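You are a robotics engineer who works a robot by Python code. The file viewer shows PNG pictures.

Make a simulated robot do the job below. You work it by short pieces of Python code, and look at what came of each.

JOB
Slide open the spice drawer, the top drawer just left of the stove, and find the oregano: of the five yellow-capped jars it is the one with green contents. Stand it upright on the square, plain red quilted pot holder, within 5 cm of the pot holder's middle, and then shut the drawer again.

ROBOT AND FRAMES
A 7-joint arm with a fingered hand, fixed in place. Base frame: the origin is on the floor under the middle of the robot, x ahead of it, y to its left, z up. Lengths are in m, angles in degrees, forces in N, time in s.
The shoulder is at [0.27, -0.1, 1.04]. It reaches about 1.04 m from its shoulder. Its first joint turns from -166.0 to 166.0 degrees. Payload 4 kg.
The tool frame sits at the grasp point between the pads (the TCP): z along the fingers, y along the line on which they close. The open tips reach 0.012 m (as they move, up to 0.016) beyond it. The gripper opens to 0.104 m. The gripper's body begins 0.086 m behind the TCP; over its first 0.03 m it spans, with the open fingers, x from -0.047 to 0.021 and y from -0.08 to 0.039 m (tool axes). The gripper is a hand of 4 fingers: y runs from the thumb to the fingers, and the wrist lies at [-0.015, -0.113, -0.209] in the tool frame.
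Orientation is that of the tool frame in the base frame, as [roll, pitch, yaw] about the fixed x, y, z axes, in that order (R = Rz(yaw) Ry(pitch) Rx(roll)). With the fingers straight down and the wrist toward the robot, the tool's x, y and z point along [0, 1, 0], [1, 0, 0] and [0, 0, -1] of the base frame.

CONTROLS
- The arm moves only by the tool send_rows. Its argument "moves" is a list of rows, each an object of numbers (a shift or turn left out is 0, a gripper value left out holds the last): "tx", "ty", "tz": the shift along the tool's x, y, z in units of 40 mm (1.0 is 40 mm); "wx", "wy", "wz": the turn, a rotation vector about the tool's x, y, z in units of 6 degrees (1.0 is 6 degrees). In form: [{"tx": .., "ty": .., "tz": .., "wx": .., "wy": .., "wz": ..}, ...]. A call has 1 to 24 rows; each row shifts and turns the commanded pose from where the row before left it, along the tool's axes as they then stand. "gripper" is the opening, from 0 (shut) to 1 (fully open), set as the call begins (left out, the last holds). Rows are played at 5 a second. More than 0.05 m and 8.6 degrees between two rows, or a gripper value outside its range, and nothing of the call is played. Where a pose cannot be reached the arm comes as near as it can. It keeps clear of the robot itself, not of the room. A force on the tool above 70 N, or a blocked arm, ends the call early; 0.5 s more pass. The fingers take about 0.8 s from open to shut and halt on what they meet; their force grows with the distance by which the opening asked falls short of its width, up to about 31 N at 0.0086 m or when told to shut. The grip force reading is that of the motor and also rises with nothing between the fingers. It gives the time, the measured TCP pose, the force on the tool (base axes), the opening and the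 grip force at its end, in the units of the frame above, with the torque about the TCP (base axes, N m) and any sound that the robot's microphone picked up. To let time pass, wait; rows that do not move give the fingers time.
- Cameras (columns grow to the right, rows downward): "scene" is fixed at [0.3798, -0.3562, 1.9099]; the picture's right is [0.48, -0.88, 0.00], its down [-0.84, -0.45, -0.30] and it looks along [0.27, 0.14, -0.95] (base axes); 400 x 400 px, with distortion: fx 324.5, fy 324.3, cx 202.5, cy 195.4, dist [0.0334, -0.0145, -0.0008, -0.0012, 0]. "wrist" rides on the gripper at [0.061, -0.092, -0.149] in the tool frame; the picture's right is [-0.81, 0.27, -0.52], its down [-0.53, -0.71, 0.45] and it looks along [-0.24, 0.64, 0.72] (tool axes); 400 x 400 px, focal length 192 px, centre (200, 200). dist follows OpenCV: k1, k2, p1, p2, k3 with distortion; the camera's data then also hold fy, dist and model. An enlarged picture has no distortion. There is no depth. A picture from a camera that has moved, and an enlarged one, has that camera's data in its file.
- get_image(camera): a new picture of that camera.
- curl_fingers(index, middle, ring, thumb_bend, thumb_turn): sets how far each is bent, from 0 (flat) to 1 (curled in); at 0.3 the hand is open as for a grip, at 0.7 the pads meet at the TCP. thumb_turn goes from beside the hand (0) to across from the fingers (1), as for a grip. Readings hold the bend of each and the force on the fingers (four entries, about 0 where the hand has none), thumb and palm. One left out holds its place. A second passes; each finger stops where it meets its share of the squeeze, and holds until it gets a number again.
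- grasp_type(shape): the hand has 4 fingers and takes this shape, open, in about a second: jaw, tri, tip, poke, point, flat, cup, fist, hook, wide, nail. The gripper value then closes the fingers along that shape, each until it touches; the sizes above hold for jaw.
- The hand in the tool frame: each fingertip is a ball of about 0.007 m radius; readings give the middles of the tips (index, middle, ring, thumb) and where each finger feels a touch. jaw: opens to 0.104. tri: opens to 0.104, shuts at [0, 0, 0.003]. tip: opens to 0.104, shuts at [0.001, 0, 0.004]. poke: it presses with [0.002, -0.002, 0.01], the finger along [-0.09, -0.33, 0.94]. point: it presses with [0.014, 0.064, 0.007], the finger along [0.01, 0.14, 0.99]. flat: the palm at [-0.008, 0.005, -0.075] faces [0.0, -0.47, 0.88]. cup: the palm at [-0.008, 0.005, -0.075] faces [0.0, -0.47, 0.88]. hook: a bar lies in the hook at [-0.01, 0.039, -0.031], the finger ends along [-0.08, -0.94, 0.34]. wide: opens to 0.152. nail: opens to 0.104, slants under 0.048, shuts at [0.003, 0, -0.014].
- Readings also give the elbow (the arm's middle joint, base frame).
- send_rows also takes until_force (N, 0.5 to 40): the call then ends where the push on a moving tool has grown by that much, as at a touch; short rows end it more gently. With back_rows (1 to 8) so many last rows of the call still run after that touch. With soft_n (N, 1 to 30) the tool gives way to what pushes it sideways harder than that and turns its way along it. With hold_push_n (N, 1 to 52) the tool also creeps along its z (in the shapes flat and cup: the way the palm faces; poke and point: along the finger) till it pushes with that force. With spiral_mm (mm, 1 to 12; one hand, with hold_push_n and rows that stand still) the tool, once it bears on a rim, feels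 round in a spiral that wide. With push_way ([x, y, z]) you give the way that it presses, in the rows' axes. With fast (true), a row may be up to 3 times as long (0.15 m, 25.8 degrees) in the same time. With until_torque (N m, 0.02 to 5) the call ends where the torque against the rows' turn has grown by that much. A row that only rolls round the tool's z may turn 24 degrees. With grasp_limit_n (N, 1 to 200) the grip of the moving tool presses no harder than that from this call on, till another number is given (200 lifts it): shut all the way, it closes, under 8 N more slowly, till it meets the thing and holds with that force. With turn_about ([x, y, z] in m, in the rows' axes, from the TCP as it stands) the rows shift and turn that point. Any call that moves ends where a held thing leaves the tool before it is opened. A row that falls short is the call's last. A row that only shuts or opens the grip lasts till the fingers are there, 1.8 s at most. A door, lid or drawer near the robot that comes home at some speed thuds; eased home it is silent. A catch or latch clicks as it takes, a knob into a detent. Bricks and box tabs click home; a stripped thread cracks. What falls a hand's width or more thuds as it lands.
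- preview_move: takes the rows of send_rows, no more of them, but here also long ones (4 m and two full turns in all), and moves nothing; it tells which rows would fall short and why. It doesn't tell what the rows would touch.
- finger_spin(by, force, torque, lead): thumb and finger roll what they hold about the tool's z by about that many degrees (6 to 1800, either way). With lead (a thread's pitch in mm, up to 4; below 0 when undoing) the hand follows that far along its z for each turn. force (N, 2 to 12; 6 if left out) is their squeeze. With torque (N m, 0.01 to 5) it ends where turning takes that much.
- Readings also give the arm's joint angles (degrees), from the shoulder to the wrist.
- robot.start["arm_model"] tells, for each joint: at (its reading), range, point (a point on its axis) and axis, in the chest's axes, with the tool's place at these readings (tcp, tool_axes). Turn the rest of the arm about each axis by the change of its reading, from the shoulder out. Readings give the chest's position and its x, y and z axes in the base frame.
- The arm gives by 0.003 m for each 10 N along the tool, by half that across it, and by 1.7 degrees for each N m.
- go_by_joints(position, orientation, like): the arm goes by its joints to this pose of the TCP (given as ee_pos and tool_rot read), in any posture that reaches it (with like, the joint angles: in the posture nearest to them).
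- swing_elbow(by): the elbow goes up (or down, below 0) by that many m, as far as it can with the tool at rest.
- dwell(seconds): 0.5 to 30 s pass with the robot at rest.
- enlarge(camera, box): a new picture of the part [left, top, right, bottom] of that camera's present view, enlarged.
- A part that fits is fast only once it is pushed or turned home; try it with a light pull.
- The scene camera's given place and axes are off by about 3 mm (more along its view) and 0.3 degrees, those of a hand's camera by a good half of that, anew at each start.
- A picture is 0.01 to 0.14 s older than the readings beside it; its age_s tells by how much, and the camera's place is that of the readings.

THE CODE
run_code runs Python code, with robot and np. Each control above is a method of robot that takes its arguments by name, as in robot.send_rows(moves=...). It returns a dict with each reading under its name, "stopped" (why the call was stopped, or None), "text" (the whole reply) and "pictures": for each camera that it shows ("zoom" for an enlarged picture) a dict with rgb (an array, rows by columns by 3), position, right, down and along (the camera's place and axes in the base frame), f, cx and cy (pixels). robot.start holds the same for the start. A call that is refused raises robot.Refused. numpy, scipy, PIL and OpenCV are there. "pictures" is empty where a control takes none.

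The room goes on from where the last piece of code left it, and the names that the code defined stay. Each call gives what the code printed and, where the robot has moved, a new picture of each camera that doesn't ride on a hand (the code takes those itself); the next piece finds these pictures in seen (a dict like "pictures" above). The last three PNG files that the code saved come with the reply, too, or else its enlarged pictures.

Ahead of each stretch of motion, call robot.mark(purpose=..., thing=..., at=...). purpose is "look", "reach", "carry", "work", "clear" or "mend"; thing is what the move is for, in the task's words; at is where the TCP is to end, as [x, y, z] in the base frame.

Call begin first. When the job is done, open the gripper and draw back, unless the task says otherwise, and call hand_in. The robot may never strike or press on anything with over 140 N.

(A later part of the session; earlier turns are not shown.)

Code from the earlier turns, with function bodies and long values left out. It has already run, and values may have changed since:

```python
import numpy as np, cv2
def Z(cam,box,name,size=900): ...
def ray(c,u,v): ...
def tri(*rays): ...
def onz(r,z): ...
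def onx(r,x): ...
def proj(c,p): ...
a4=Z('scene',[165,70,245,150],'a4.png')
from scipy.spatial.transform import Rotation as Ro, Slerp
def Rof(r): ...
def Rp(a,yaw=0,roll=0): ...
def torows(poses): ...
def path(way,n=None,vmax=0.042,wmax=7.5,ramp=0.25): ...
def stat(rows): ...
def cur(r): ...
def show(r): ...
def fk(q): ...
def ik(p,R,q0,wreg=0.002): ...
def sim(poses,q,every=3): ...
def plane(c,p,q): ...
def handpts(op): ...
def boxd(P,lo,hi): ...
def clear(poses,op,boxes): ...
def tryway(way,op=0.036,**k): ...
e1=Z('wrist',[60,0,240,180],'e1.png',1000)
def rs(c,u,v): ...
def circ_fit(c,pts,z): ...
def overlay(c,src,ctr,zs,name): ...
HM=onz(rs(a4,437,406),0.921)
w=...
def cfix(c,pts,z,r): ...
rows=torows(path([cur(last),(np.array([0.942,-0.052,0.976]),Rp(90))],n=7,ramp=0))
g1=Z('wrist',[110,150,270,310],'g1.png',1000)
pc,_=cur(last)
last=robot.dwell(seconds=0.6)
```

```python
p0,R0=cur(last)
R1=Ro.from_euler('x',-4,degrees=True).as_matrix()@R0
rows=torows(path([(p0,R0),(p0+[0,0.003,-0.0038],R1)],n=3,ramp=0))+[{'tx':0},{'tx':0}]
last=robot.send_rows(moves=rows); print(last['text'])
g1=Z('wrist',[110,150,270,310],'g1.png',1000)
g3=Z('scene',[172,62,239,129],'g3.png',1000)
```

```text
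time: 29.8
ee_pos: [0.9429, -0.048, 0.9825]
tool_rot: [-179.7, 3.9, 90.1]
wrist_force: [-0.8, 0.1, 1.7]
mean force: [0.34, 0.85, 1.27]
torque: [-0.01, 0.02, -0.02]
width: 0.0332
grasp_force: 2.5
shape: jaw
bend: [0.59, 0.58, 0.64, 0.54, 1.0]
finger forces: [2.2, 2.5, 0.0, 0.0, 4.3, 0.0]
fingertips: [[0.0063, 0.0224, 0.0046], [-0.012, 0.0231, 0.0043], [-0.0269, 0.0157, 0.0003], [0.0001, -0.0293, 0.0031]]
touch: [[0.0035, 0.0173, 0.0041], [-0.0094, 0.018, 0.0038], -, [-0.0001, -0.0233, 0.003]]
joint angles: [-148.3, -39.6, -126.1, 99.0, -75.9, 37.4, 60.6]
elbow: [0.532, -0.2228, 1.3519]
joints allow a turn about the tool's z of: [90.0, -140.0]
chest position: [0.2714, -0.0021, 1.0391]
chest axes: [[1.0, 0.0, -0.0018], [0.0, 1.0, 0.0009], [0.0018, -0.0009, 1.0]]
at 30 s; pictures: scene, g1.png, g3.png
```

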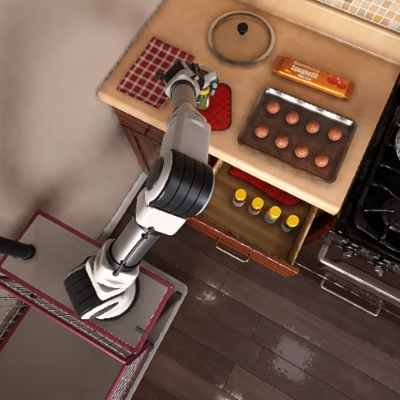

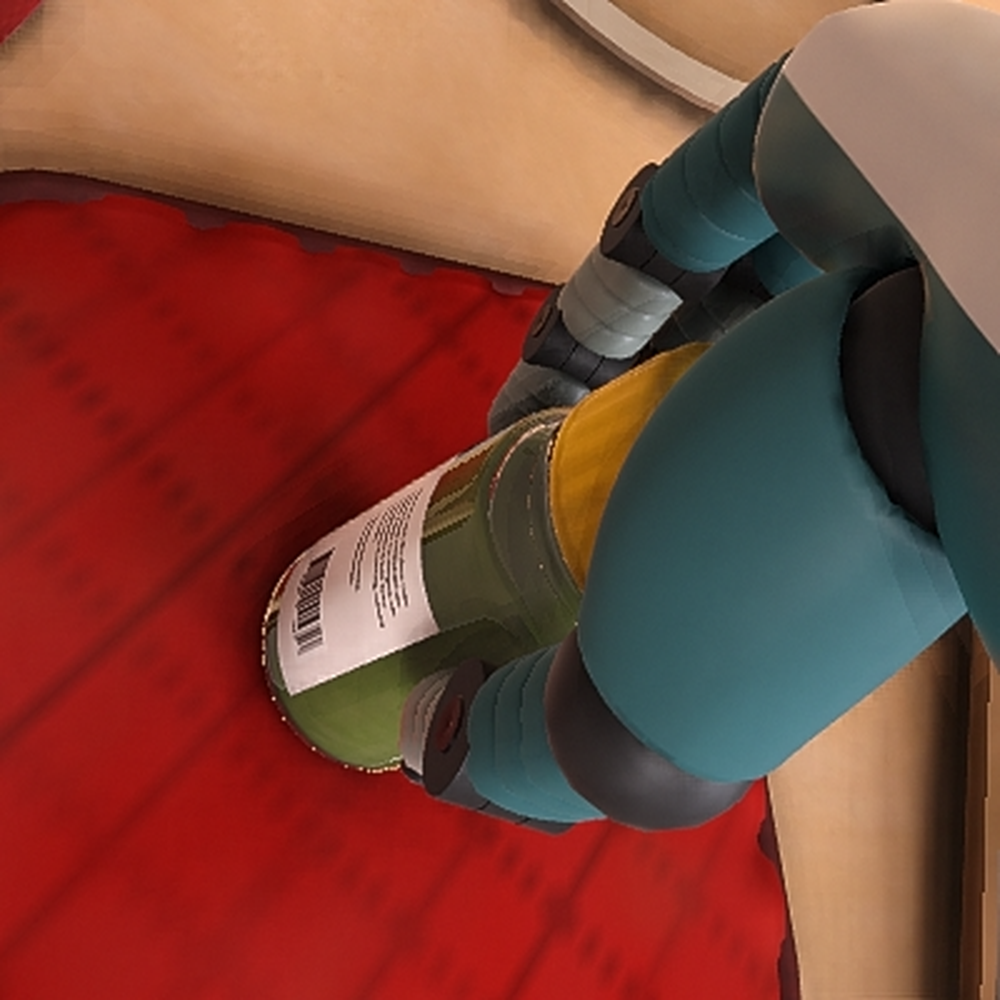

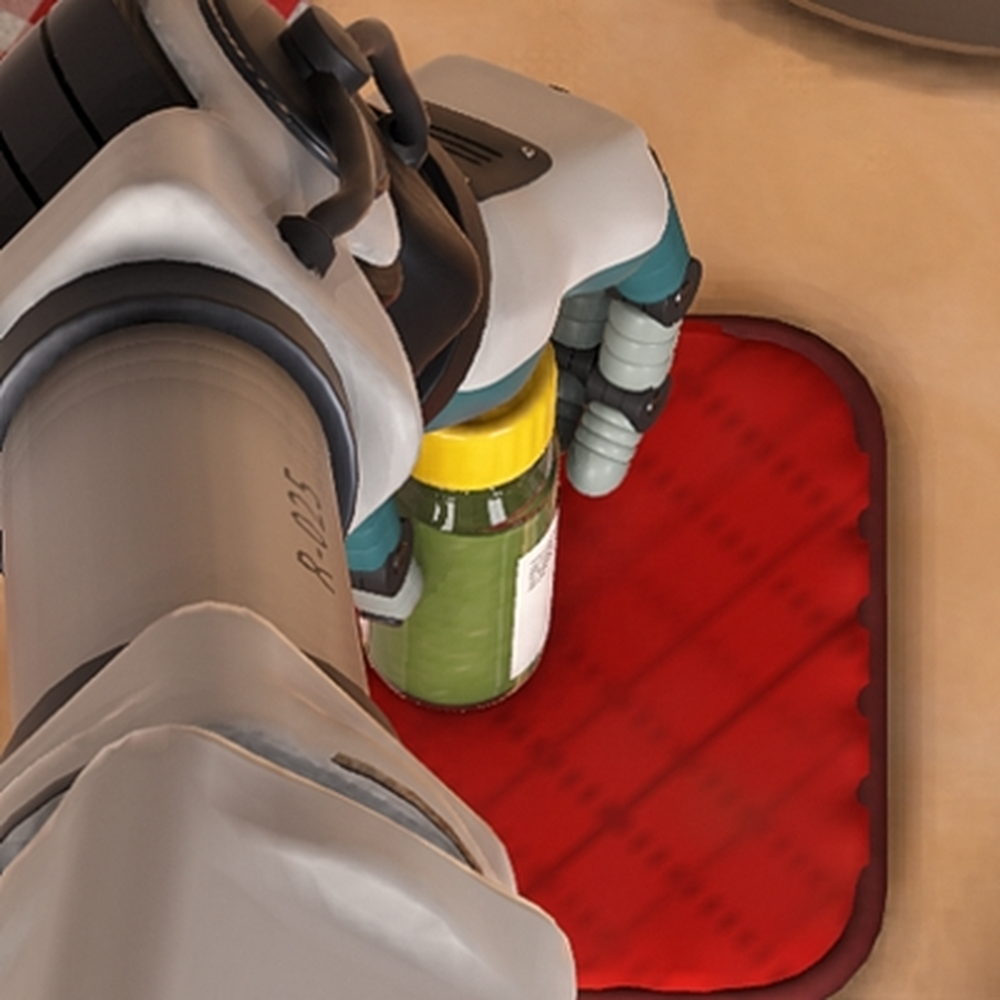

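```python
p0,R0=cur(last)
up=(np.array([0.94,-0.051,1.068]),Rp(90))
robot.mark(purpose='clear',thing='oregano jar',at=up[0].tolist())
rows=[{'tx':0}]+torows(path([(p0,R0),up],n=5,ramp=0.3))
last=robot.send_rows(moves=rows,gripper=0.72); show(last)
g1=Z('wrist',[70,170,230,330],'g1.png',1000)
g3=Z('scene',[172,62,239,129],'g3.png',1000)
g5=Z('scene',[170,140,330,300],'g5.png',1000)
```

```text
{'stopped': None, 'time': 32.8, 'ee_pos': [0.9397, -0.0512, 1.0649], 'tool_rot': [179.8, 0.3, 89.9], 'wrist_force': [-0.8, -0.2, 0.1], 'torque': [0.01, 0.01, -0.01], 'width': 0.0767, 'grasp_force': 0.1, 'finger forces': [0.1, 0.0, 0.0, 0.0, 0.0, 0.1], 'joint angles': [-139.7, -38.7, -112.8, 94.7, -67.0, 44.3, 50.8], 'elbow': [0.504, -0.2505, 1.3619]}
at 33 s; pictures: scene, g1.png, g3.png, g5.png
```

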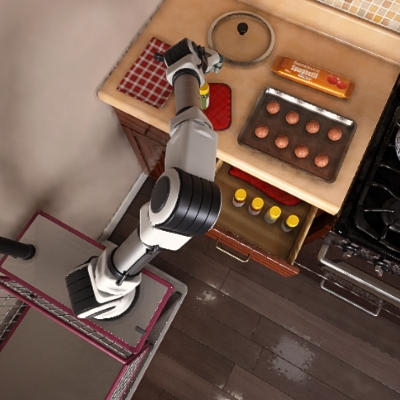

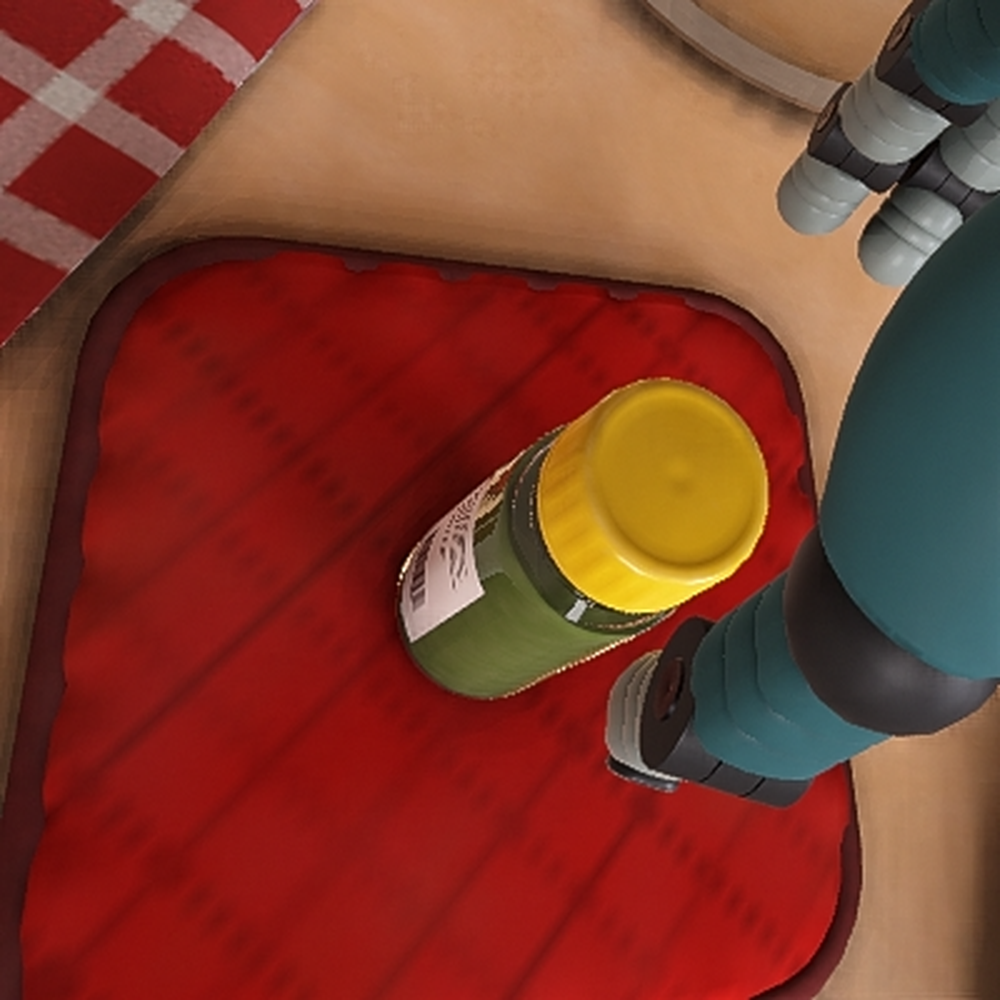

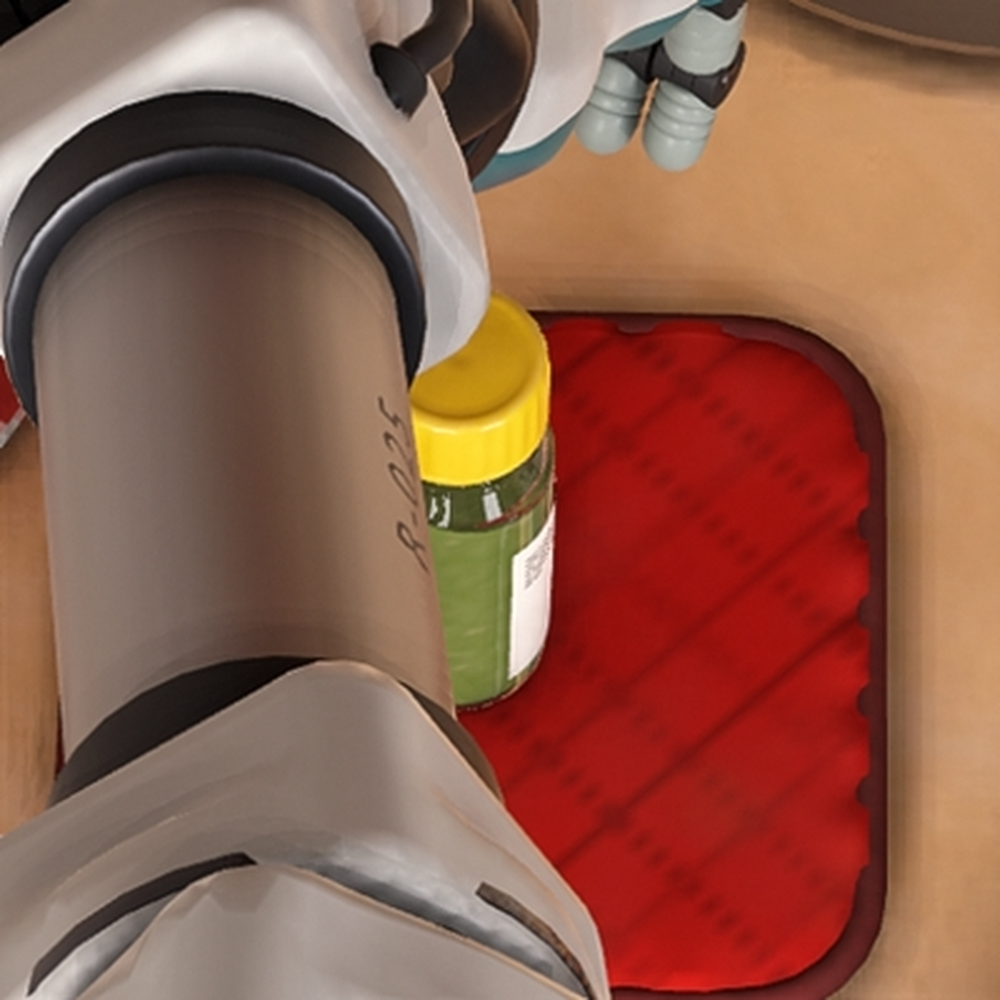

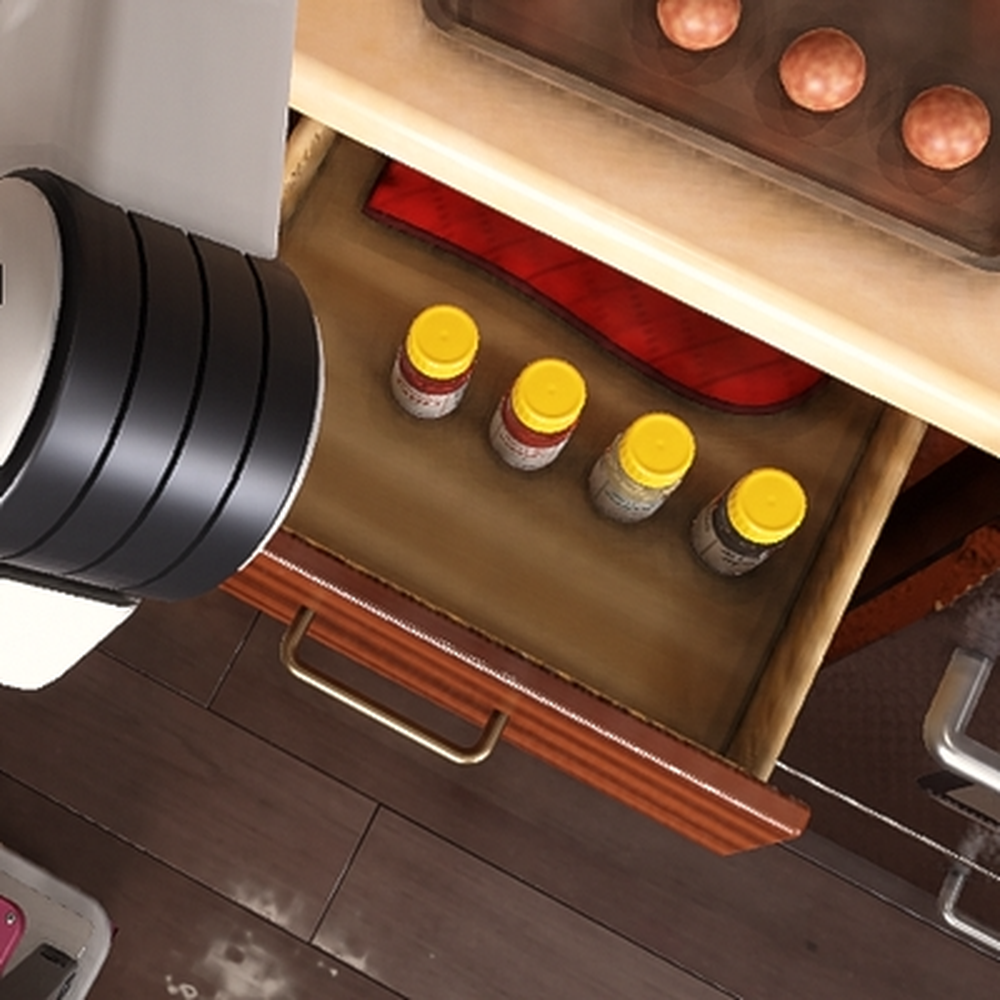

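```python
print('cap',tri(ray(g1,678,473),rs(g3,472,353)),'holder',HM)
p0,R0=cur(last)
H=np.array([0.5605,-0.3656,0.770])
way=[(p0,R0),(np.array([0.84,-0.145,1.06]),Rp(90)),(np.array([0.70,-0.30,0.99]),Rp(86,5)),(np.array([0.59,-0.378,0.92]),Rp(74,9)),(np.array([0.532,-0.39,0.86]),Rp(56,8)),(H-0.04*Rp(40)[:,2]+[0,-0.002,0],Rp(41,1))]
ps=tryway(way,n=23,ramp=0.2)
ext=[(H,Rp(40)),(H+[0.12,0,0],Rp(40)),(H+[0.242,0,0],Rp(40))]
print(robot.preview_move(moves=torows(ps[::2]+[ps[-1]]+ext))['text'])
q=sim(ps+ext,last['joint angles'],2)
print(clear(ps,0.036,{'handle':([0.551,-0.437,0.768],[0.59,-0.305,0.778]),'jar':([0.919,-0.074,0.92],[0.963,-0.03,1.026])}))
```

```text
cap (array([ 0.9424, -0.0493,  1.0282]), [0.0022, 0.0022]) holder [ 0.941  -0.0526  0.921 ]
(23, np.float64(0.0404704054459552), np.float64(6.807789578005478)) mindist 0.343 {'front': (0.025, 17), 'side': (0.169, 9), 'counter': (0.094, 8)}
   would fall short: row 19, 21, 22 (row 19: joint 2 at its end (1 is at the shoulder); short by 0.009 m and 2.0 degrees; another posture of the arm reaches the last pose)
fingertips at the last pose, as now bent (base fram
would fall short: row 10, 11, 12, 13, 14, 15 (row 10: joint 2 at its end (1 is at the shoulder); short by 0.031 m and 8.0 degrees; another posture of the arm reaches the last pose)
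fingertips at the last pose, as now bent (base frame): [[0.834, -0.359, 0.802], [0.834, -0.376, 0.802], [0.831, -0.392, 0.804], [0.775, -0.365, 0.733]]
0 [ 0.94  -0.051  1.065] [-140.  -39. -113.   94.  -67.   44.   51.] 0.0 elb [ 0.51 -0.25  1.36] wr [ 0.83 -0.06  1.27] 0.604
2 [ 0.927 -0.062  1.065] [-137.  -38. -112.   97.  -67.   43.   51.] 0.0 elb [ 0.49 -0.26  1.37] wr [ 0.81 -0.08  1.27] 0.592
4 [ 0.89  -0.096  1.064] [-128.  -35. -108.  104.  -65.   39.   49.] 0.0 elb [ 0.45 -0.28  1.38] wr [ 0.78 -0.11  1.27] 0.558
6 [ 0.837 -0.148  1.06 ] [-112.  -32. -101.  113.  -63.   34.   45.] 0.0 elb [ 0.39 -0.3   1.4 ] wr [ 0.72 -0.16  1.27] 0.512
8 [ 0.788 -0.204  1.044] [-97. -33. -94. 121. -64.  28.  39.] 0.0 elb [ 0.34 -0.33  1.39] wr [ 0.67 -0.22  1.25] 0.468
10 [ 0.741 -0.259  1.015] [-84. -37. -91. 127. -67.  23.  32.] 0.0 elb [ 0.28 -0.36  1.38] wr [ 0.62 -0.28  1.22] 0.432
12 [ 0.691 -0.308  0.985] [-74. -43. -91. 132. -71.  20.  25.] 0.0 elb [ 0.23 -0.39  1.35] wr [ 0.56 -0.34  1.18] 0.401
14 [ 0.634 -0.354  0.951] [-62. -54. -92. 137. -76.  15.  13.] 0.0 elb [ 0.14 -0.42  1.29] wr [ 0.49 -0.39  1.13] 0.373
16 [ 0.581 -0.381  0.913] [-51. -69. -95. 140. -77.  15.  -3.] 0.0 elb [ 0.05 -0.43  1.19] wr [ 0.41 -0.42  1.08] 0.354
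18 [ 0.534 -0.39   0.867] [ -39.  -84. -104.  141.  -54.   11.  -45.] 0.0 elb [-0.03 -0.4   1.08] wr [ 0.33 -0.43  0.98] 0.344
20 [ 0.53  -0.381  0.823] [ -39.  -84. -121.  141.   61.   14. -172.] 0.64 elb [-0.04 -0.4   1.06] wr [ 0.3  -0.42  0.9 ] 0.343
22 [ 0.53  -0.369  0.799] [ -40.  -84. -127.  138.   57.   23. -172.] 3.04 elb [-0.03 -0.4   1.06] wr [ 0.29 -0.42  0.87] 0.346
24 [ 0.56  -0.366  0.77 ] [ -47.  -84. -130.  133.   59.   28. -172.] 5.81 elb [ 0.   -0.43  1.06] wr [ 0.31 -0.44  0.84] 0.363
26 [ 0.802 -0.366  0.77 ] [ -88.  -84. -127.  107.   84.   32. -172.] 9.68 elb [ 0.29 -0.53  1.06] wr [ 0.59 -0.49  0.83] 0.467
{'handle': (0.025, 23), 'jar': (0.025, 3)}
at 33 s; pictures: scene
```

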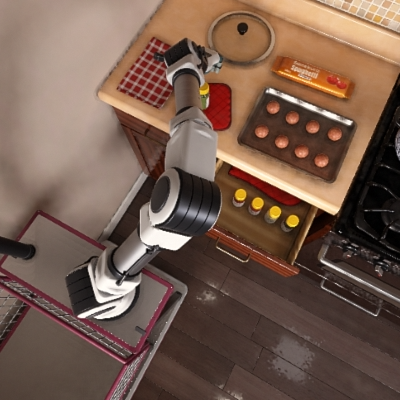

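```python
pre2=(H-0.04*Rp(40)[:,2]+[0,-0.002,0],Rp(41,1))
cands={
'low':[(p0,R0),(np.array([0.84,-0.13,1.045]),Rp(90)),(np.array([0.735,-0.235,0.95]),Rp(88,2)),(np.array([0.66,-0.32,0.91]),Rp(82,6)),(np.array([0.59,-0.375,0.905]),Rp(72,9)),(np.array([0.532,-0.39,0.86]),Rp(56,8)),pre2],
'earlypitch':[(p0,R0),(np.array([0.84,-0.14,1.05]),Rp(80)),(np.array([0.72,-0.27,0.96]),Rp(64,4)),(np.array([0.59,-0.378,0.91]),Rp(54,8)),(np.array([0.532,-0.39,0.86]),Rp(47,8)),pre2],
'yaw':[(p0,R0),(np.array([0.84,-0.14,1.05]),Rp(86,10)),(np.array([0.72,-0.25,0.95]),Rp(76,22)),(np.array([0.59,-0.35,0.91]),Rp(64,22)),(np.array([0.532,-0.375,0.86]),Rp(52,12)),pre2]}
PS={}
for k,wy in cands.items():
    print('==',k); ps=tryway(wy,n=23,ramp=0.2); PS[k]=ps
    print(robot.preview_move(moves=torows(ps[::2]+[ps[-1]]+ext))['text'][:200])
    q=sim(ps+ext,last['joint angles'],3)
```

```text
== low
(23, np.float64(0.04081000762362095), np.float64(6.748709980462932)) mindist 0.343 {'front': (0.025, 17), 'side': (0.101, 9), 'counter': (0.045, 8)}
   every row is in reach
fingertips at the last pose, as now bent (base frame): [[0.562, -0.36, 0.827], [0.562, -0.377, 0.826], [0.559, -0.393, 0.829], [0.502, -0.367, 0.759]]
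every row is in reach
fingertips at the last pose, as now bent (base frame): [[0.834, -0.359, 0.802], [0.834, -0.376, 0.802], [0.831, -0.392, 0.804], [0.775, -0.365, 0.734]]
0 [ 0.94  -0.051  1.065] [-140.  -39. -113.   94.  -67.   44.   51.] 0.0 elb [ 0.51 -0.25  1.36] wr [ 0.83 -0.06  1.27] 0.604
3 [ 0.909 -0.074  1.063] [-133.  -36. -111.  101.  -66.   41.   51.] 0.0 elb [ 0.48 -0.26  1.37] wr [ 0.79 -0.09  1.27] 0.574
6 [ 0.832 -0.137  1.042] [-115.  -30. -104.  115.  -65.   31.   49.] 0.0 elb [ 0.4  -0.29  1.4 ] wr [ 0.72 -0.15  1.25] 0.498
9 [ 0.765 -0.203  0.977] [-104.  -26. -110.  129.  -79.   14.   55.] 0.0 elb [ 0.35 -0.29  1.41] wr [ 0.65 -0.22  1.18] 0.421
12 [ 0.697 -0.279  0.924] [ -84.  -41. -103.  137. -114.   15.   70.] 0.0 elb [ 0.28 -0.39  1.35] wr [ 0.57 -0.3   1.12] 0.37
15 [ 0.616 -0.359  0.907] [ -63.  -51. -105.  140. -128.    3.   59.] 0.0 elb [ 0.15 -0.42  1.3 ] wr [ 0.46 -0.4   1.08] 0.354
18 [ 0.534 -0.39   0.866] [ -43.  -73. -111.  141. -141.   -8.   44.] 0.0 elb [-0.01 -0.4   1.15] wr [ 0.33 -0.43  0.98] 0.344
21 [ 0.53  -0.374  0.808] [ -42.  -84. -127.  141. -103.  -21.  -13.] 0.0 elb [-0.03 -0.41  1.06] wr [ 0.3  -0.4   0.87] 0.344
24 [ 0.56  -0.366  0.77 ] [ -54.  -84. -139.  138.  -90.  -38.  -30.] 0.0 elb [ 0.04 -0.46  1.05] wr [ 0.33 -0.38  0.82] 0.363
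26 [ 0.802 -0.366  0.77 ] [ -92.  -84. -131.  121.  -55.  -48.  -39.] 0.0 elb [ 0.32 -0.52  1.06] wr [ 0.57 -0.38  0.82] 0.467
== earlypitch
(23, np.float64(0.040495581297716916), np.float64(3.6566808480916135)) mindist 0.324 {'front': (0.028, 17), 'side': (0.124, 9), 'counter': (0.066, 9)}
   every row is in reach
fingertips at the last pose, as now bent (base frame): [[0.562, -0.36, 0.827], [0.562, -0.377, 0.827], [0.559, -0.393, 0.829], [0.502, -0.367, 0.76]]
every row is in reach
fingertips at the last pose, as now bent (base frame): [[0.834, -0.359, 0.802], [0.834, -0.376, 0.802], [0.831, -0.392, 0.804], [0.776, -0.365, 0.733]]
0 [ 0.94  -0.051  1.065] [-140.  -39. -113.   94.  -67.   44.   51.] 0.0 elb [ 0.51 -0.25  1.36] wr [ 0.83 -0.06  1.27] 0.604
3 [ 0.912 -0.074  1.064] [-133.  -35. -112.  102.  -69.   38.   54.] 0.0 elb [ 0.47 -0.26  1.38] wr [ 0.79 -0.09  1.27] 0.567
6 [ 0.842 -0.138  1.05 ] [-116.  -22. -113.  120.  -82.   15.   68.] 0.0 elb [ 0.38 -0.24  1.43] wr [ 0.69 -0.15  1.24] 0.471
9 [ 0.777 -0.209  1.007] [ -90.  -44.  -91.  135. -129.   27.   93.] 0.0 elb [ 0.31 -0.39  1.35] wr [ 0.6  -0.23  1.17] 0.382
12 [ 0.712 -0.278  0.956] [ -75.  -64.  -93.  144. -151.   28.   89.] 0.0 elb [ 0.21 -0.48  1.23] wr [ 0.52 -0.31  1.09] 0.328
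15 [ 0.633 -0.353  0.929] [ -56.  -73.  -98.  143. -162.   10.   80.] 0.0 elb [ 0.07 -0.46  1.16] wr [ 0.43 -0.39  1.04] 0.333
18 [ 0.545 -0.388  0.881] [ -39.  -83. -107.  141. -164.   -8.   63.] 0.0 elb [-0.03 -0.4   1.08] wr [ 0.33 -0.43  0.97] 0.346
21 [ 0.53  -0.376  0.812] [ -42.  -84. -128.  141. -106.  -23.  -10.] 0.0 elb [-0.03 -0.41  1.06] wr [ 0.3  -0.4   0.87] 0.347
24 [ 0.56  -0.366  0.77 ] [ -54.  -84. -139.  138.  -90.  -38.  -30.] 0.0 elb [ 0.04 -0.46  1.05] wr [ 0.33 -0.38  0.82] 0.363
26 [ 0.802 -0.366  0.77 ] [ -92.  -84. -131.  121.  -55.  -48.  -39.] 0.0 elb [ 0.32 -0.52  1.06] wr [ 0.57 -0.38  0.82] 0.467
== yaw
(23, np.float64(0.038099918509099204), np.float64(6.4771613946542965)) mindist 0.344 {'front': (0.024, 17), 'side': (0.111, 10), 'counter': (0.051, 8)}
   would fall short: row 21, 22 (row 21: joint 2, 7 at its end (1 is at the shoulder); short by 0.016 m and 4.0 degrees; another posture of the arm reaches the last pose)
fingertips at the last pose, as now bent (base frame
would fall short: row 11, 12, 13, 14, 15 (row 11: joint 2, 7 at its end (1 is at the shoulder); short by 0.027 m and 6.0 degrees; another posture of the arm reaches the last pose)
fingertips at the la
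0 [ 0.94  -0.051  1.065] [-140.  -39. -113.   94.  -67.   44.   51.] 0.0 elb [ 0.51 -0.25  1.36] wr [ 0.83 -0.06  1.27] 0.604
3 [ 0.912 -0.076  1.064] [-132.  -37. -110.  101.  -67.   39.   48.] 0.0 elb [ 0.48 -0.27  1.37] wr [ 0.8  -0.1   1.27] 0.574
6 [ 0.84 -0.14  1.05] [-110.  -36.  -98.  115.  -66.   29.   38.] 0.0 elb [ 0.39 -0.33  1.38] wr [ 0.72 -0.18  1.25] 0.5
9 [ 0.772 -0.204  0.994] [-93. -40. -98. 128. -77.  12.  33.] 0.0 elb [ 0.32 -0.37  1.36] wr [ 0.64 -0.26  1.18] 0.424
12 [ 0.7   -0.267  0.942] [-77. -54. -97. 136. -82.   8.  15.] 0.0 elb [ 0.23 -0.45  1.28] wr [ 0.55 -0.34  1.11] 0.379
15 [ 0.614 -0.335  0.92 ] [-57. -82. -90. 138. -68.  25. -19.] 0.0 elb [ 0.07 -0.47  1.1 ] wr [ 0.45 -0.42  1.07] 0.366
18 [ 0.534 -0.374  0.868] [ -39.  -84. -107.  140.  -17.   13.  -86.] 0.0 elb [-0.03 -0.4   1.07] wr [ 0.33 -0.44  0.97] 0.351
21 [ 0.53  -0.371  0.808] [ -40.  -84. -125.  139.   58.   21. -172.] 1.99 elb [-0.03 -0.4   1.06] wr [ 0.29 -0.42  0.88] 0.345
24 [ 0.56  -0.366  0.77 ] [ -47.  -84. -130.  133.   59.   28. -172.] 5.81 elb [ 0.   -0.43  1.06] wr [ 0.31 -0.44  0.84] 0.363
26 [ 0.802 -0.366  0.77 ] [ -88.  -84. -127.  107.   84.   32. -172.] 9.68 elb [ 0.29 -0.53  1.06] wr [ 0.59 -0.49  0.83] 0.467
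at 33 s; pictures: scene
```

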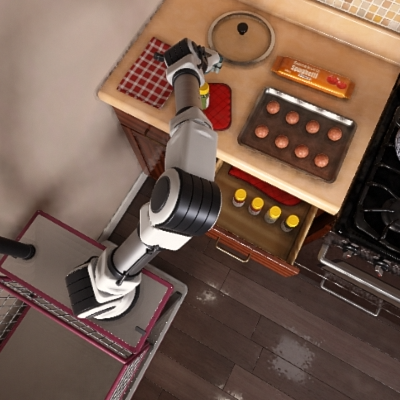

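```python
wy=[(p0,R0),(np.array([0.84,-0.132,1.045]),Rp(88)),(np.array([0.733,-0.24,0.948]),Rp(83,1)),(np.array([0.66,-0.323,0.91]),Rp(77,4)),(np.array([0.59,-0.378,0.905]),Rp(68,7)),(np.array([0.532,-0.392,0.86]),Rp(54,7)),pre2]
ps=tryway(wy,n=24,ramp=0.2)
q=sim(ps+ext,last['joint angles'],3)
ok='would fall short' not in robot.preview_move(moves=torows(ps)) and 'would fall short' not in robot.preview_move(moves=torows(ps[::2]+ext))
print(ok)
if ok:
    robot.mark(purpose='reach',thing='spice drawer handle',at=H.tolist())
    last=robot.send_rows(moves=torows(ps),gripper=0.34); show(last)
    h1=Z('wrist',[110,150,270,310],'h1.png')
    print(proj(h1,[0.556,-0.33,0.773]),proj(h1,[0.556,-0.36,0.773]),proj(h1,[0.589,-0.3065,0.772]))
    h2=Z('scene',[165,70,245,150],'h2.png')
```

```text
(24, np.float64(0.03758703908104495), np.float64(6.2733)) mindist 0.34 {'front': (0.026, 18), 'side': (0.104, 10), 'counter': (0.047, 8)}
   every row is in reach
fingertips at the last pose, as now bent (base frame): [[0.562, -0.36, 0.827], [0.562, -0.377, 0.827], [0.559, -0.393, 0.829], [0.502, -0.367, 0.759]]
0 [ 0.94  -0.051  1.065] [-140.  -39. -113.   94.  -67.   44.   51.] 0.0 elb [ 0.51 -0.25  1.36] wr [ 0.83 -0.06  1.27] 0.604
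3 [ 0.912 -0.072  1.063] [-134.  -36. -111.  100.  -67.   41.   51.] 0.0 elb [ 0.48 -0.26  1.37] wr [ 0.8  -0.09  1.27] 0.576
6 [ 0.842 -0.13   1.046] [-117.  -30. -106.  115.  -67.   29.   52.] 0.0 elb [ 0.4  -0.28  1.4 ] wr [ 0.72 -0.15  1.25] 0.501
9 [ 0.778 -0.192  0.992] [-105.  -24. -110.  129.  -90.   12.   69.] 0.0 elb [ 0.35 -0.27  1.42] wr [ 0.65 -0.21  1.19] 0.421
12 [ 0.717 -0.259  0.937] [ -86.  -44. -100.  138. -123.   22.   82.] 0.0 elb [ 0.29 -0.4   1.34] wr [ 0.57 -0.28  1.13] 0.364
15 [ 0.649 -0.334  0.909] [ -68.  -55. -101.  141. -138.   14.   74.] 0.0 elb [ 0.17 -0.44  1.28] wr [ 0.49 -0.36  1.08] 0.343
18 [ 0.561 -0.386  0.893] [ -47.  -68. -105.  142. -150.   -2.   62.] 0.0 elb [ 0.03 -0.42  1.19] wr [ 0.37 -0.43  1.03] 0.34
21 [ 0.53  -0.383  0.825] [ -40.  -84. -121.  141. -110.  -15.   -2.] 0.0 elb [-0.03 -0.4   1.06] wr [ 0.31 -0.41  0.9 ] 0.344
24 [ 0.53  -0.368  0.796] [ -44.  -84. -133.  141. -100.  -28.  -19.] 0.0 elb [-0.02 -0.42  1.06] wr [ 0.3  -0.39  0.85] 0.346
27 [ 0.802 -0.366  0.77 ] [ -92.  -84. -131.  121.  -55.  -48.  -39.] 0.0 elb [ 0.32 -0.52  1.06] wr [ 0.57 -0.38  0.82] 0.467
True
{'stopped': None, 'time': 38.1, 'ee_pos': [0.5294, -0.3678, 0.795], 'tool_rot': [131.2, -0.3, 91.1], 'wrist_force': [0.3, 0.2, 0.0], 'torque': [0.04, 0.0, 0.0], 'width': 0.0337, 'grasp_force': 0.0, 'finger forces': [0.0, 0.0, 0.1, 0.0, 0.0, 0.0], 'joint angles': [-43.8, -83.5, -133.1, 141.2, -100.1, -28.5, -18.7], 'elbow': [-0.0182, -0.4125, 1.0596]}
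(np.float64(233.4037929872804), np.float64(448.6276799215876)) (np.float64(371.2199629700088), np.float64(526.6804545791475)) (np.float64(141.0469348592817), np.float64(355.18380342213044))
at 38 s; pictures: scene, h1.png, h2.png
```

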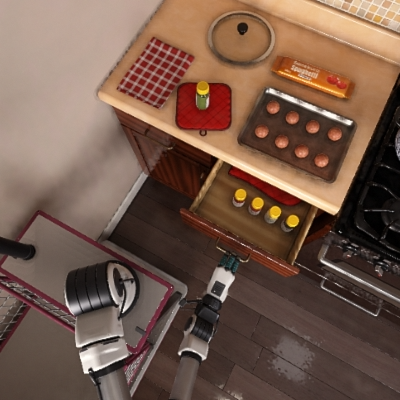

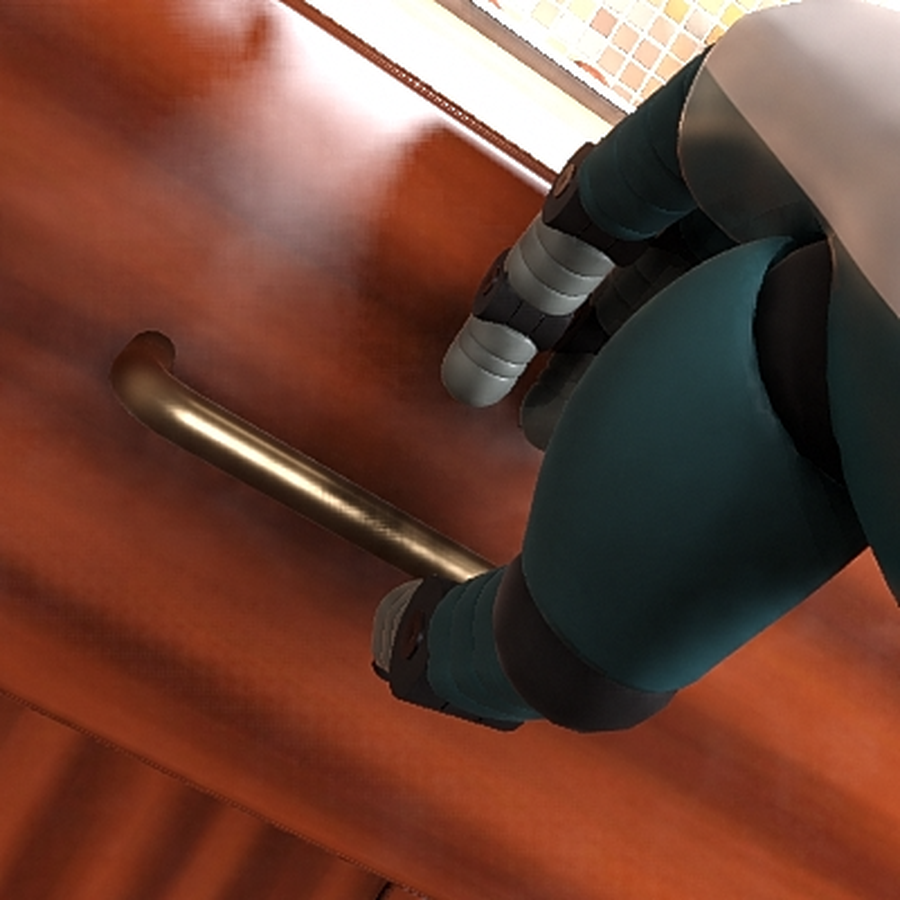

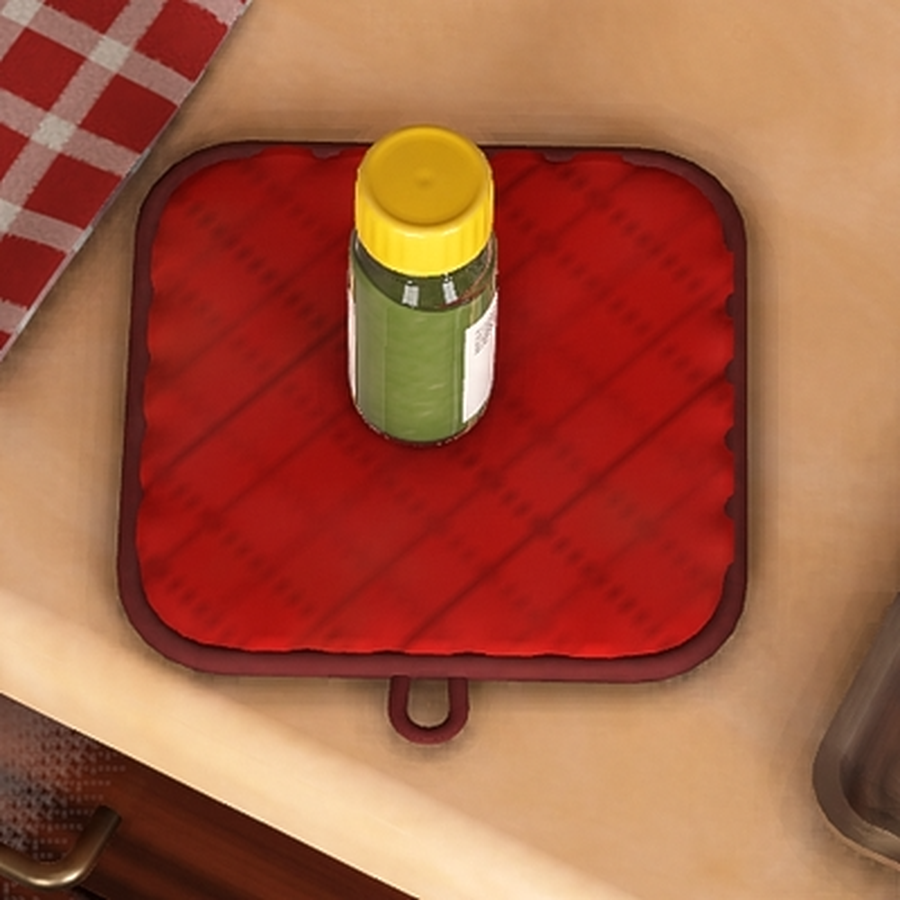

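```python
rows=torows(path([cur(last),(H,Rp(40))],n=4,ramp=0.3))
last=robot.send_rows(moves=rows); show(last)
if last['stopped'] is None and np.linalg.norm(last['wrist_force'])<4:
    robot.mark(purpose='work',thing='spice drawer',at=[0.802,-0.3656,0.77])
    last=robot.send_rows(moves=[{'tx':0}],gripper=0.0,grasp_limit_n=200); show(last); print(last.get('touch'))
    if last['finger forces'][4]>8:
        p0,R0=cur(last)
        rows=torows(path([(p0,R0),(np.array([0.791,p0[1],p0[2]]),R0)],n=18,ramp=0.3)); print(stat(rows))
        last=robot.send_rows(moves=rows,soft_n=8); print(last['text'])
i1=Z('scene',[200,150,340,290],'i1.png',800)
i2=Z('wrist',[110,150,270,310],'i2.png')
```

```text
{'stopped': None, 'time': 39.4, 'ee_pos': [0.5589, -0.3648, 0.7701], 'tool_rot': [129.6, 0.2, 89.9], 'wrist_force': [-4.2, -0.4, 2.0], 'torque': [0.01, -0.17, -0.06], 'width': 0.0334, 'grasp_force': 0.1, 'finger forces': [0.1, 3.7, 0.0, 0.0, 0.0, 0.1], 'joint angles': [-54.3, -83.7, -139.4, 138.7, -90.0, -39.0, -30.0], 'elbow': [0.0433, -0.4582, 1.0564]}
at 39 s; pictures: scene, i1.png, i2.png
```

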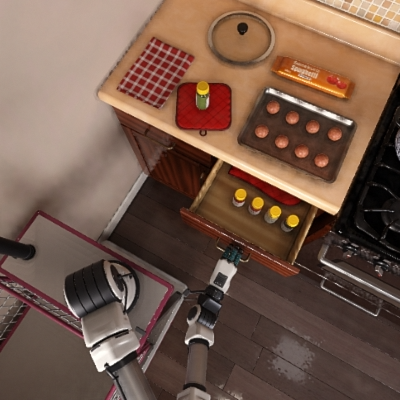

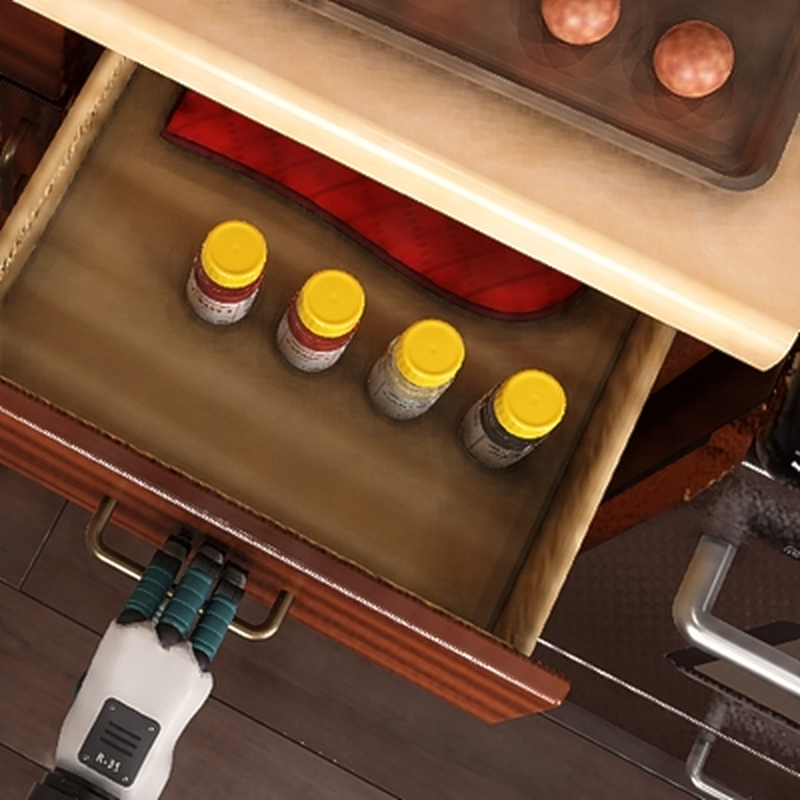

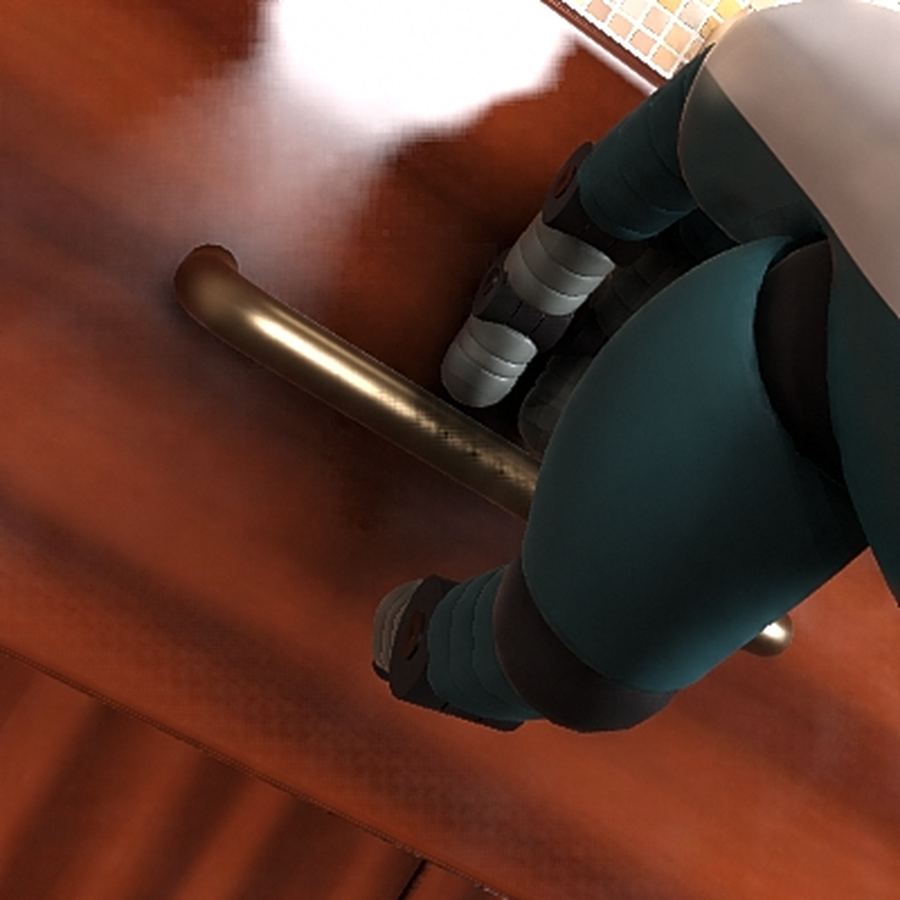

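```python
robot.mark(purpose='work',thing='spice drawer',at=[0.802,-0.3656,0.77])
last=robot.send_rows(moves=[{'tx':0}],gripper=0.0,grasp_limit_n=200); show(last); print(last.get('touch'))
if last['finger forces'][4]>8:
    p0,R0=cur(last)
    rows=torows(path([(p0,R0),(np.array([0.790,p0[1],p0[2]]),R0)],n=18,ramp=0.3)); print(stat(rows))
    last=robot.send_rows(moves=rows,soft_n=8); print(last['text'])
i1=Z('scene',[230,160,300,230],'i1.png')
i2=Z('wrist',[110,150,270,310],'i2.png')
```

```text
{'stopped': None, 'time': 40.9, 'ee_pos': [0.5609, -0.3651, 0.7687], 'tool_rot': [129.9, 0.1, 90.1], 'wrist_force': [4.6, 0.5, 0.0], 'torque': [0.01, 0.02, 0.05], 'width': 0.0, 'grasp_force': 31.0, 'finger forces': [3.8, 0.6, 2.1, 0.0, 5.0, 0.0], 'joint angles': [-54.5, -83.7, -139.3, 138.6, -89.6, -38.7, -30.1], 'elbow': [0.0414, -0.4607, 1.0559]}
[[0.0058, 0.0043, -0.0034], [-0.0108, 0.0029, -0.0039], [-0.029, 0.0035, -0.004], [0.0004, -0.0045, -0.005]]
at 41 s; pictures: scene, i1.png, i2.png
```

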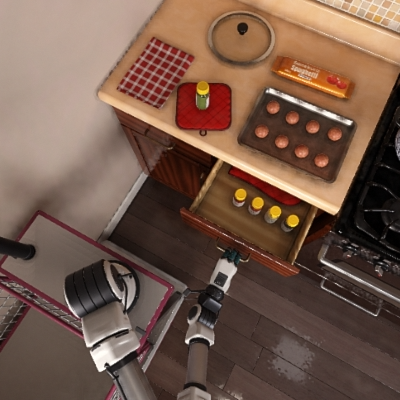

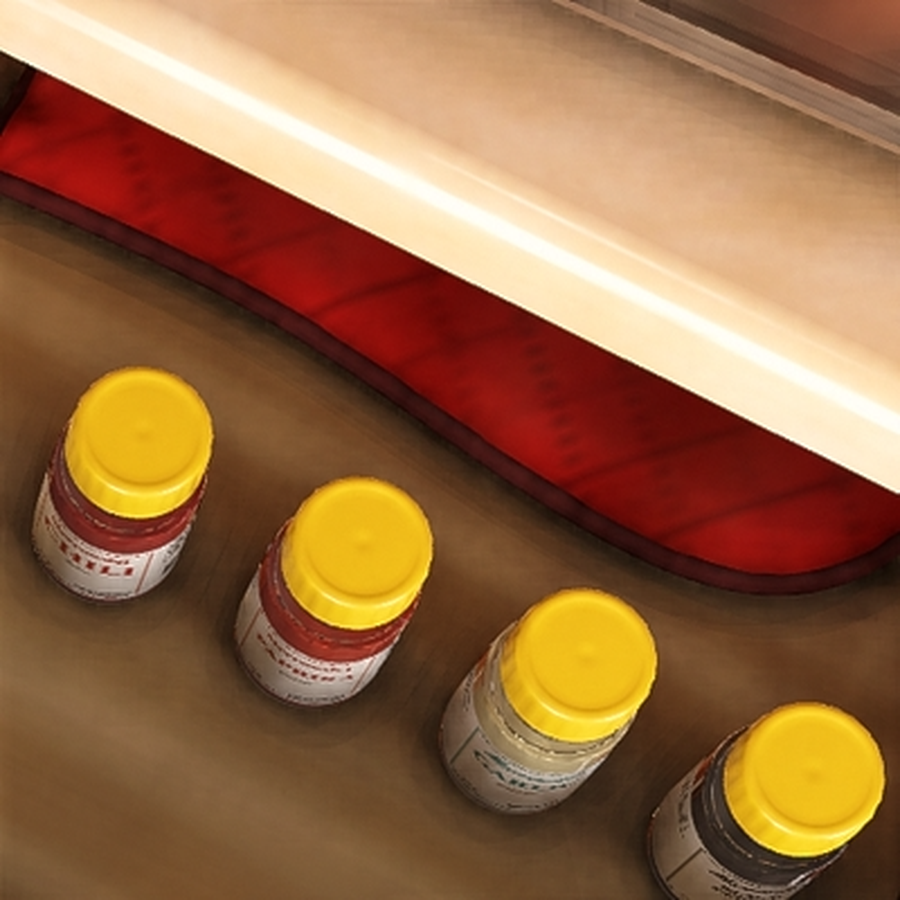

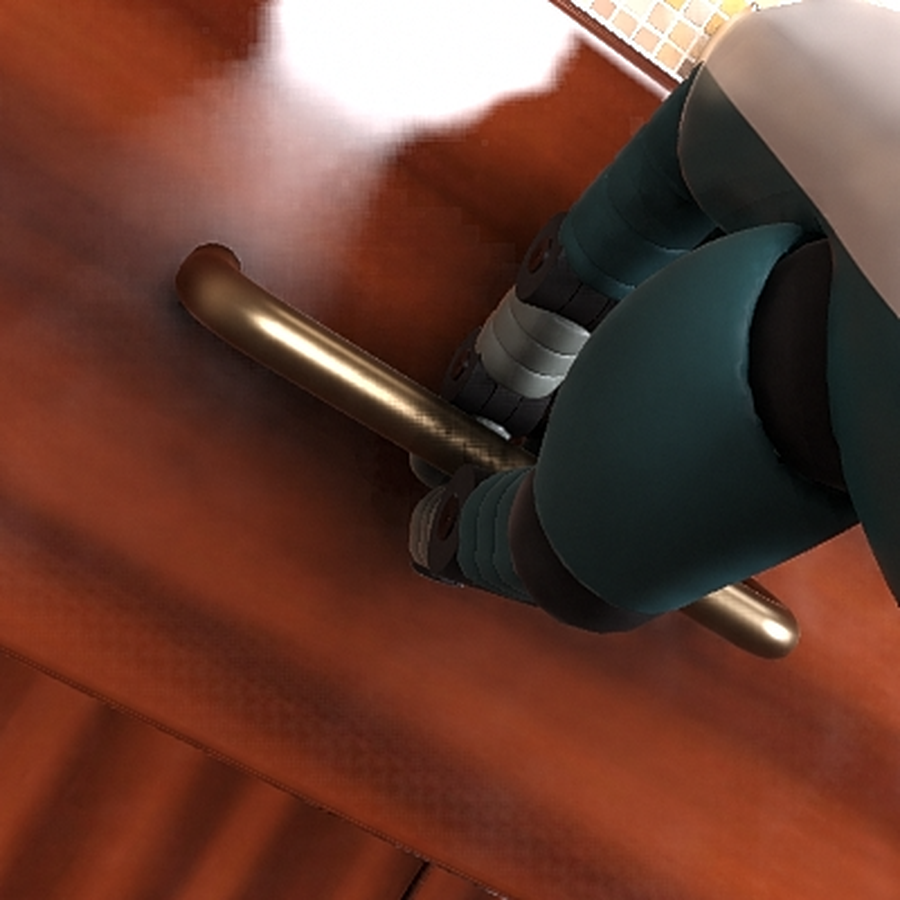

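```python
p0,R0=cur(last)
rows=torows(path([(p0,R0),(np.array([0.790,p0[1],0.7695]),R0)],n=18,ramp=0.3)); print(stat(rows))
last=robot.send_rows(moves=rows,soft_n=8); print(last['text'])
i1=Z('scene',[230,160,300,230],'i1.png')
i2=Z('wrist',[110,150,270,310],'i2.png')
```

```text
(18, np.float64(0.018139969053997857), np.float64(0.0))
time: 44.9
ee_pos: [0.7897, -0.365, 0.7677]
tool_rot: [129.9, 0.1, 90.2]
wrist_force: [-3.4, 0.3, -7.2]
torque: [0.06, -0.14, 0.03]
width: 0.0
grasp_force: 30.7
shape: jaw
bend: [0.71, 0.73, 0.72, 0.7, 1.0]
finger forces: [5.1, 0.0, 1.9, 0.0, 34.3, 0.0]
fingertips: [[0.0071, 0.0008, 0.0027], [-0.0111, -0.0018, 0.001], [-0.0269, 0.0007, -0.0006], [0.0, -0.0034, 0.0012]]
touch: [[0.0078, 0.0049, -0.0121], -, [-0.0273, 0.0027, -0.0087], [0.0013, -0.0035, -0.0059]]
joint angles: [-89.6, -85.0, -130.6, 122.5, -56.0, -47.8, -40.9]
elbow: [0.2962, -0.5236, 1.0511]
joints allow a turn about the tool's z of: [270.0, -130.0]
chest position: [0.2719, -0.0027, 1.0398]
chest axes: [[1.0, 0.0, -0.0018], [0.0, 1.0, 0.0025], [0.0018, -0.0025, 1.0]]
at 45 s; pictures: scene, i1.png, i2.png
```

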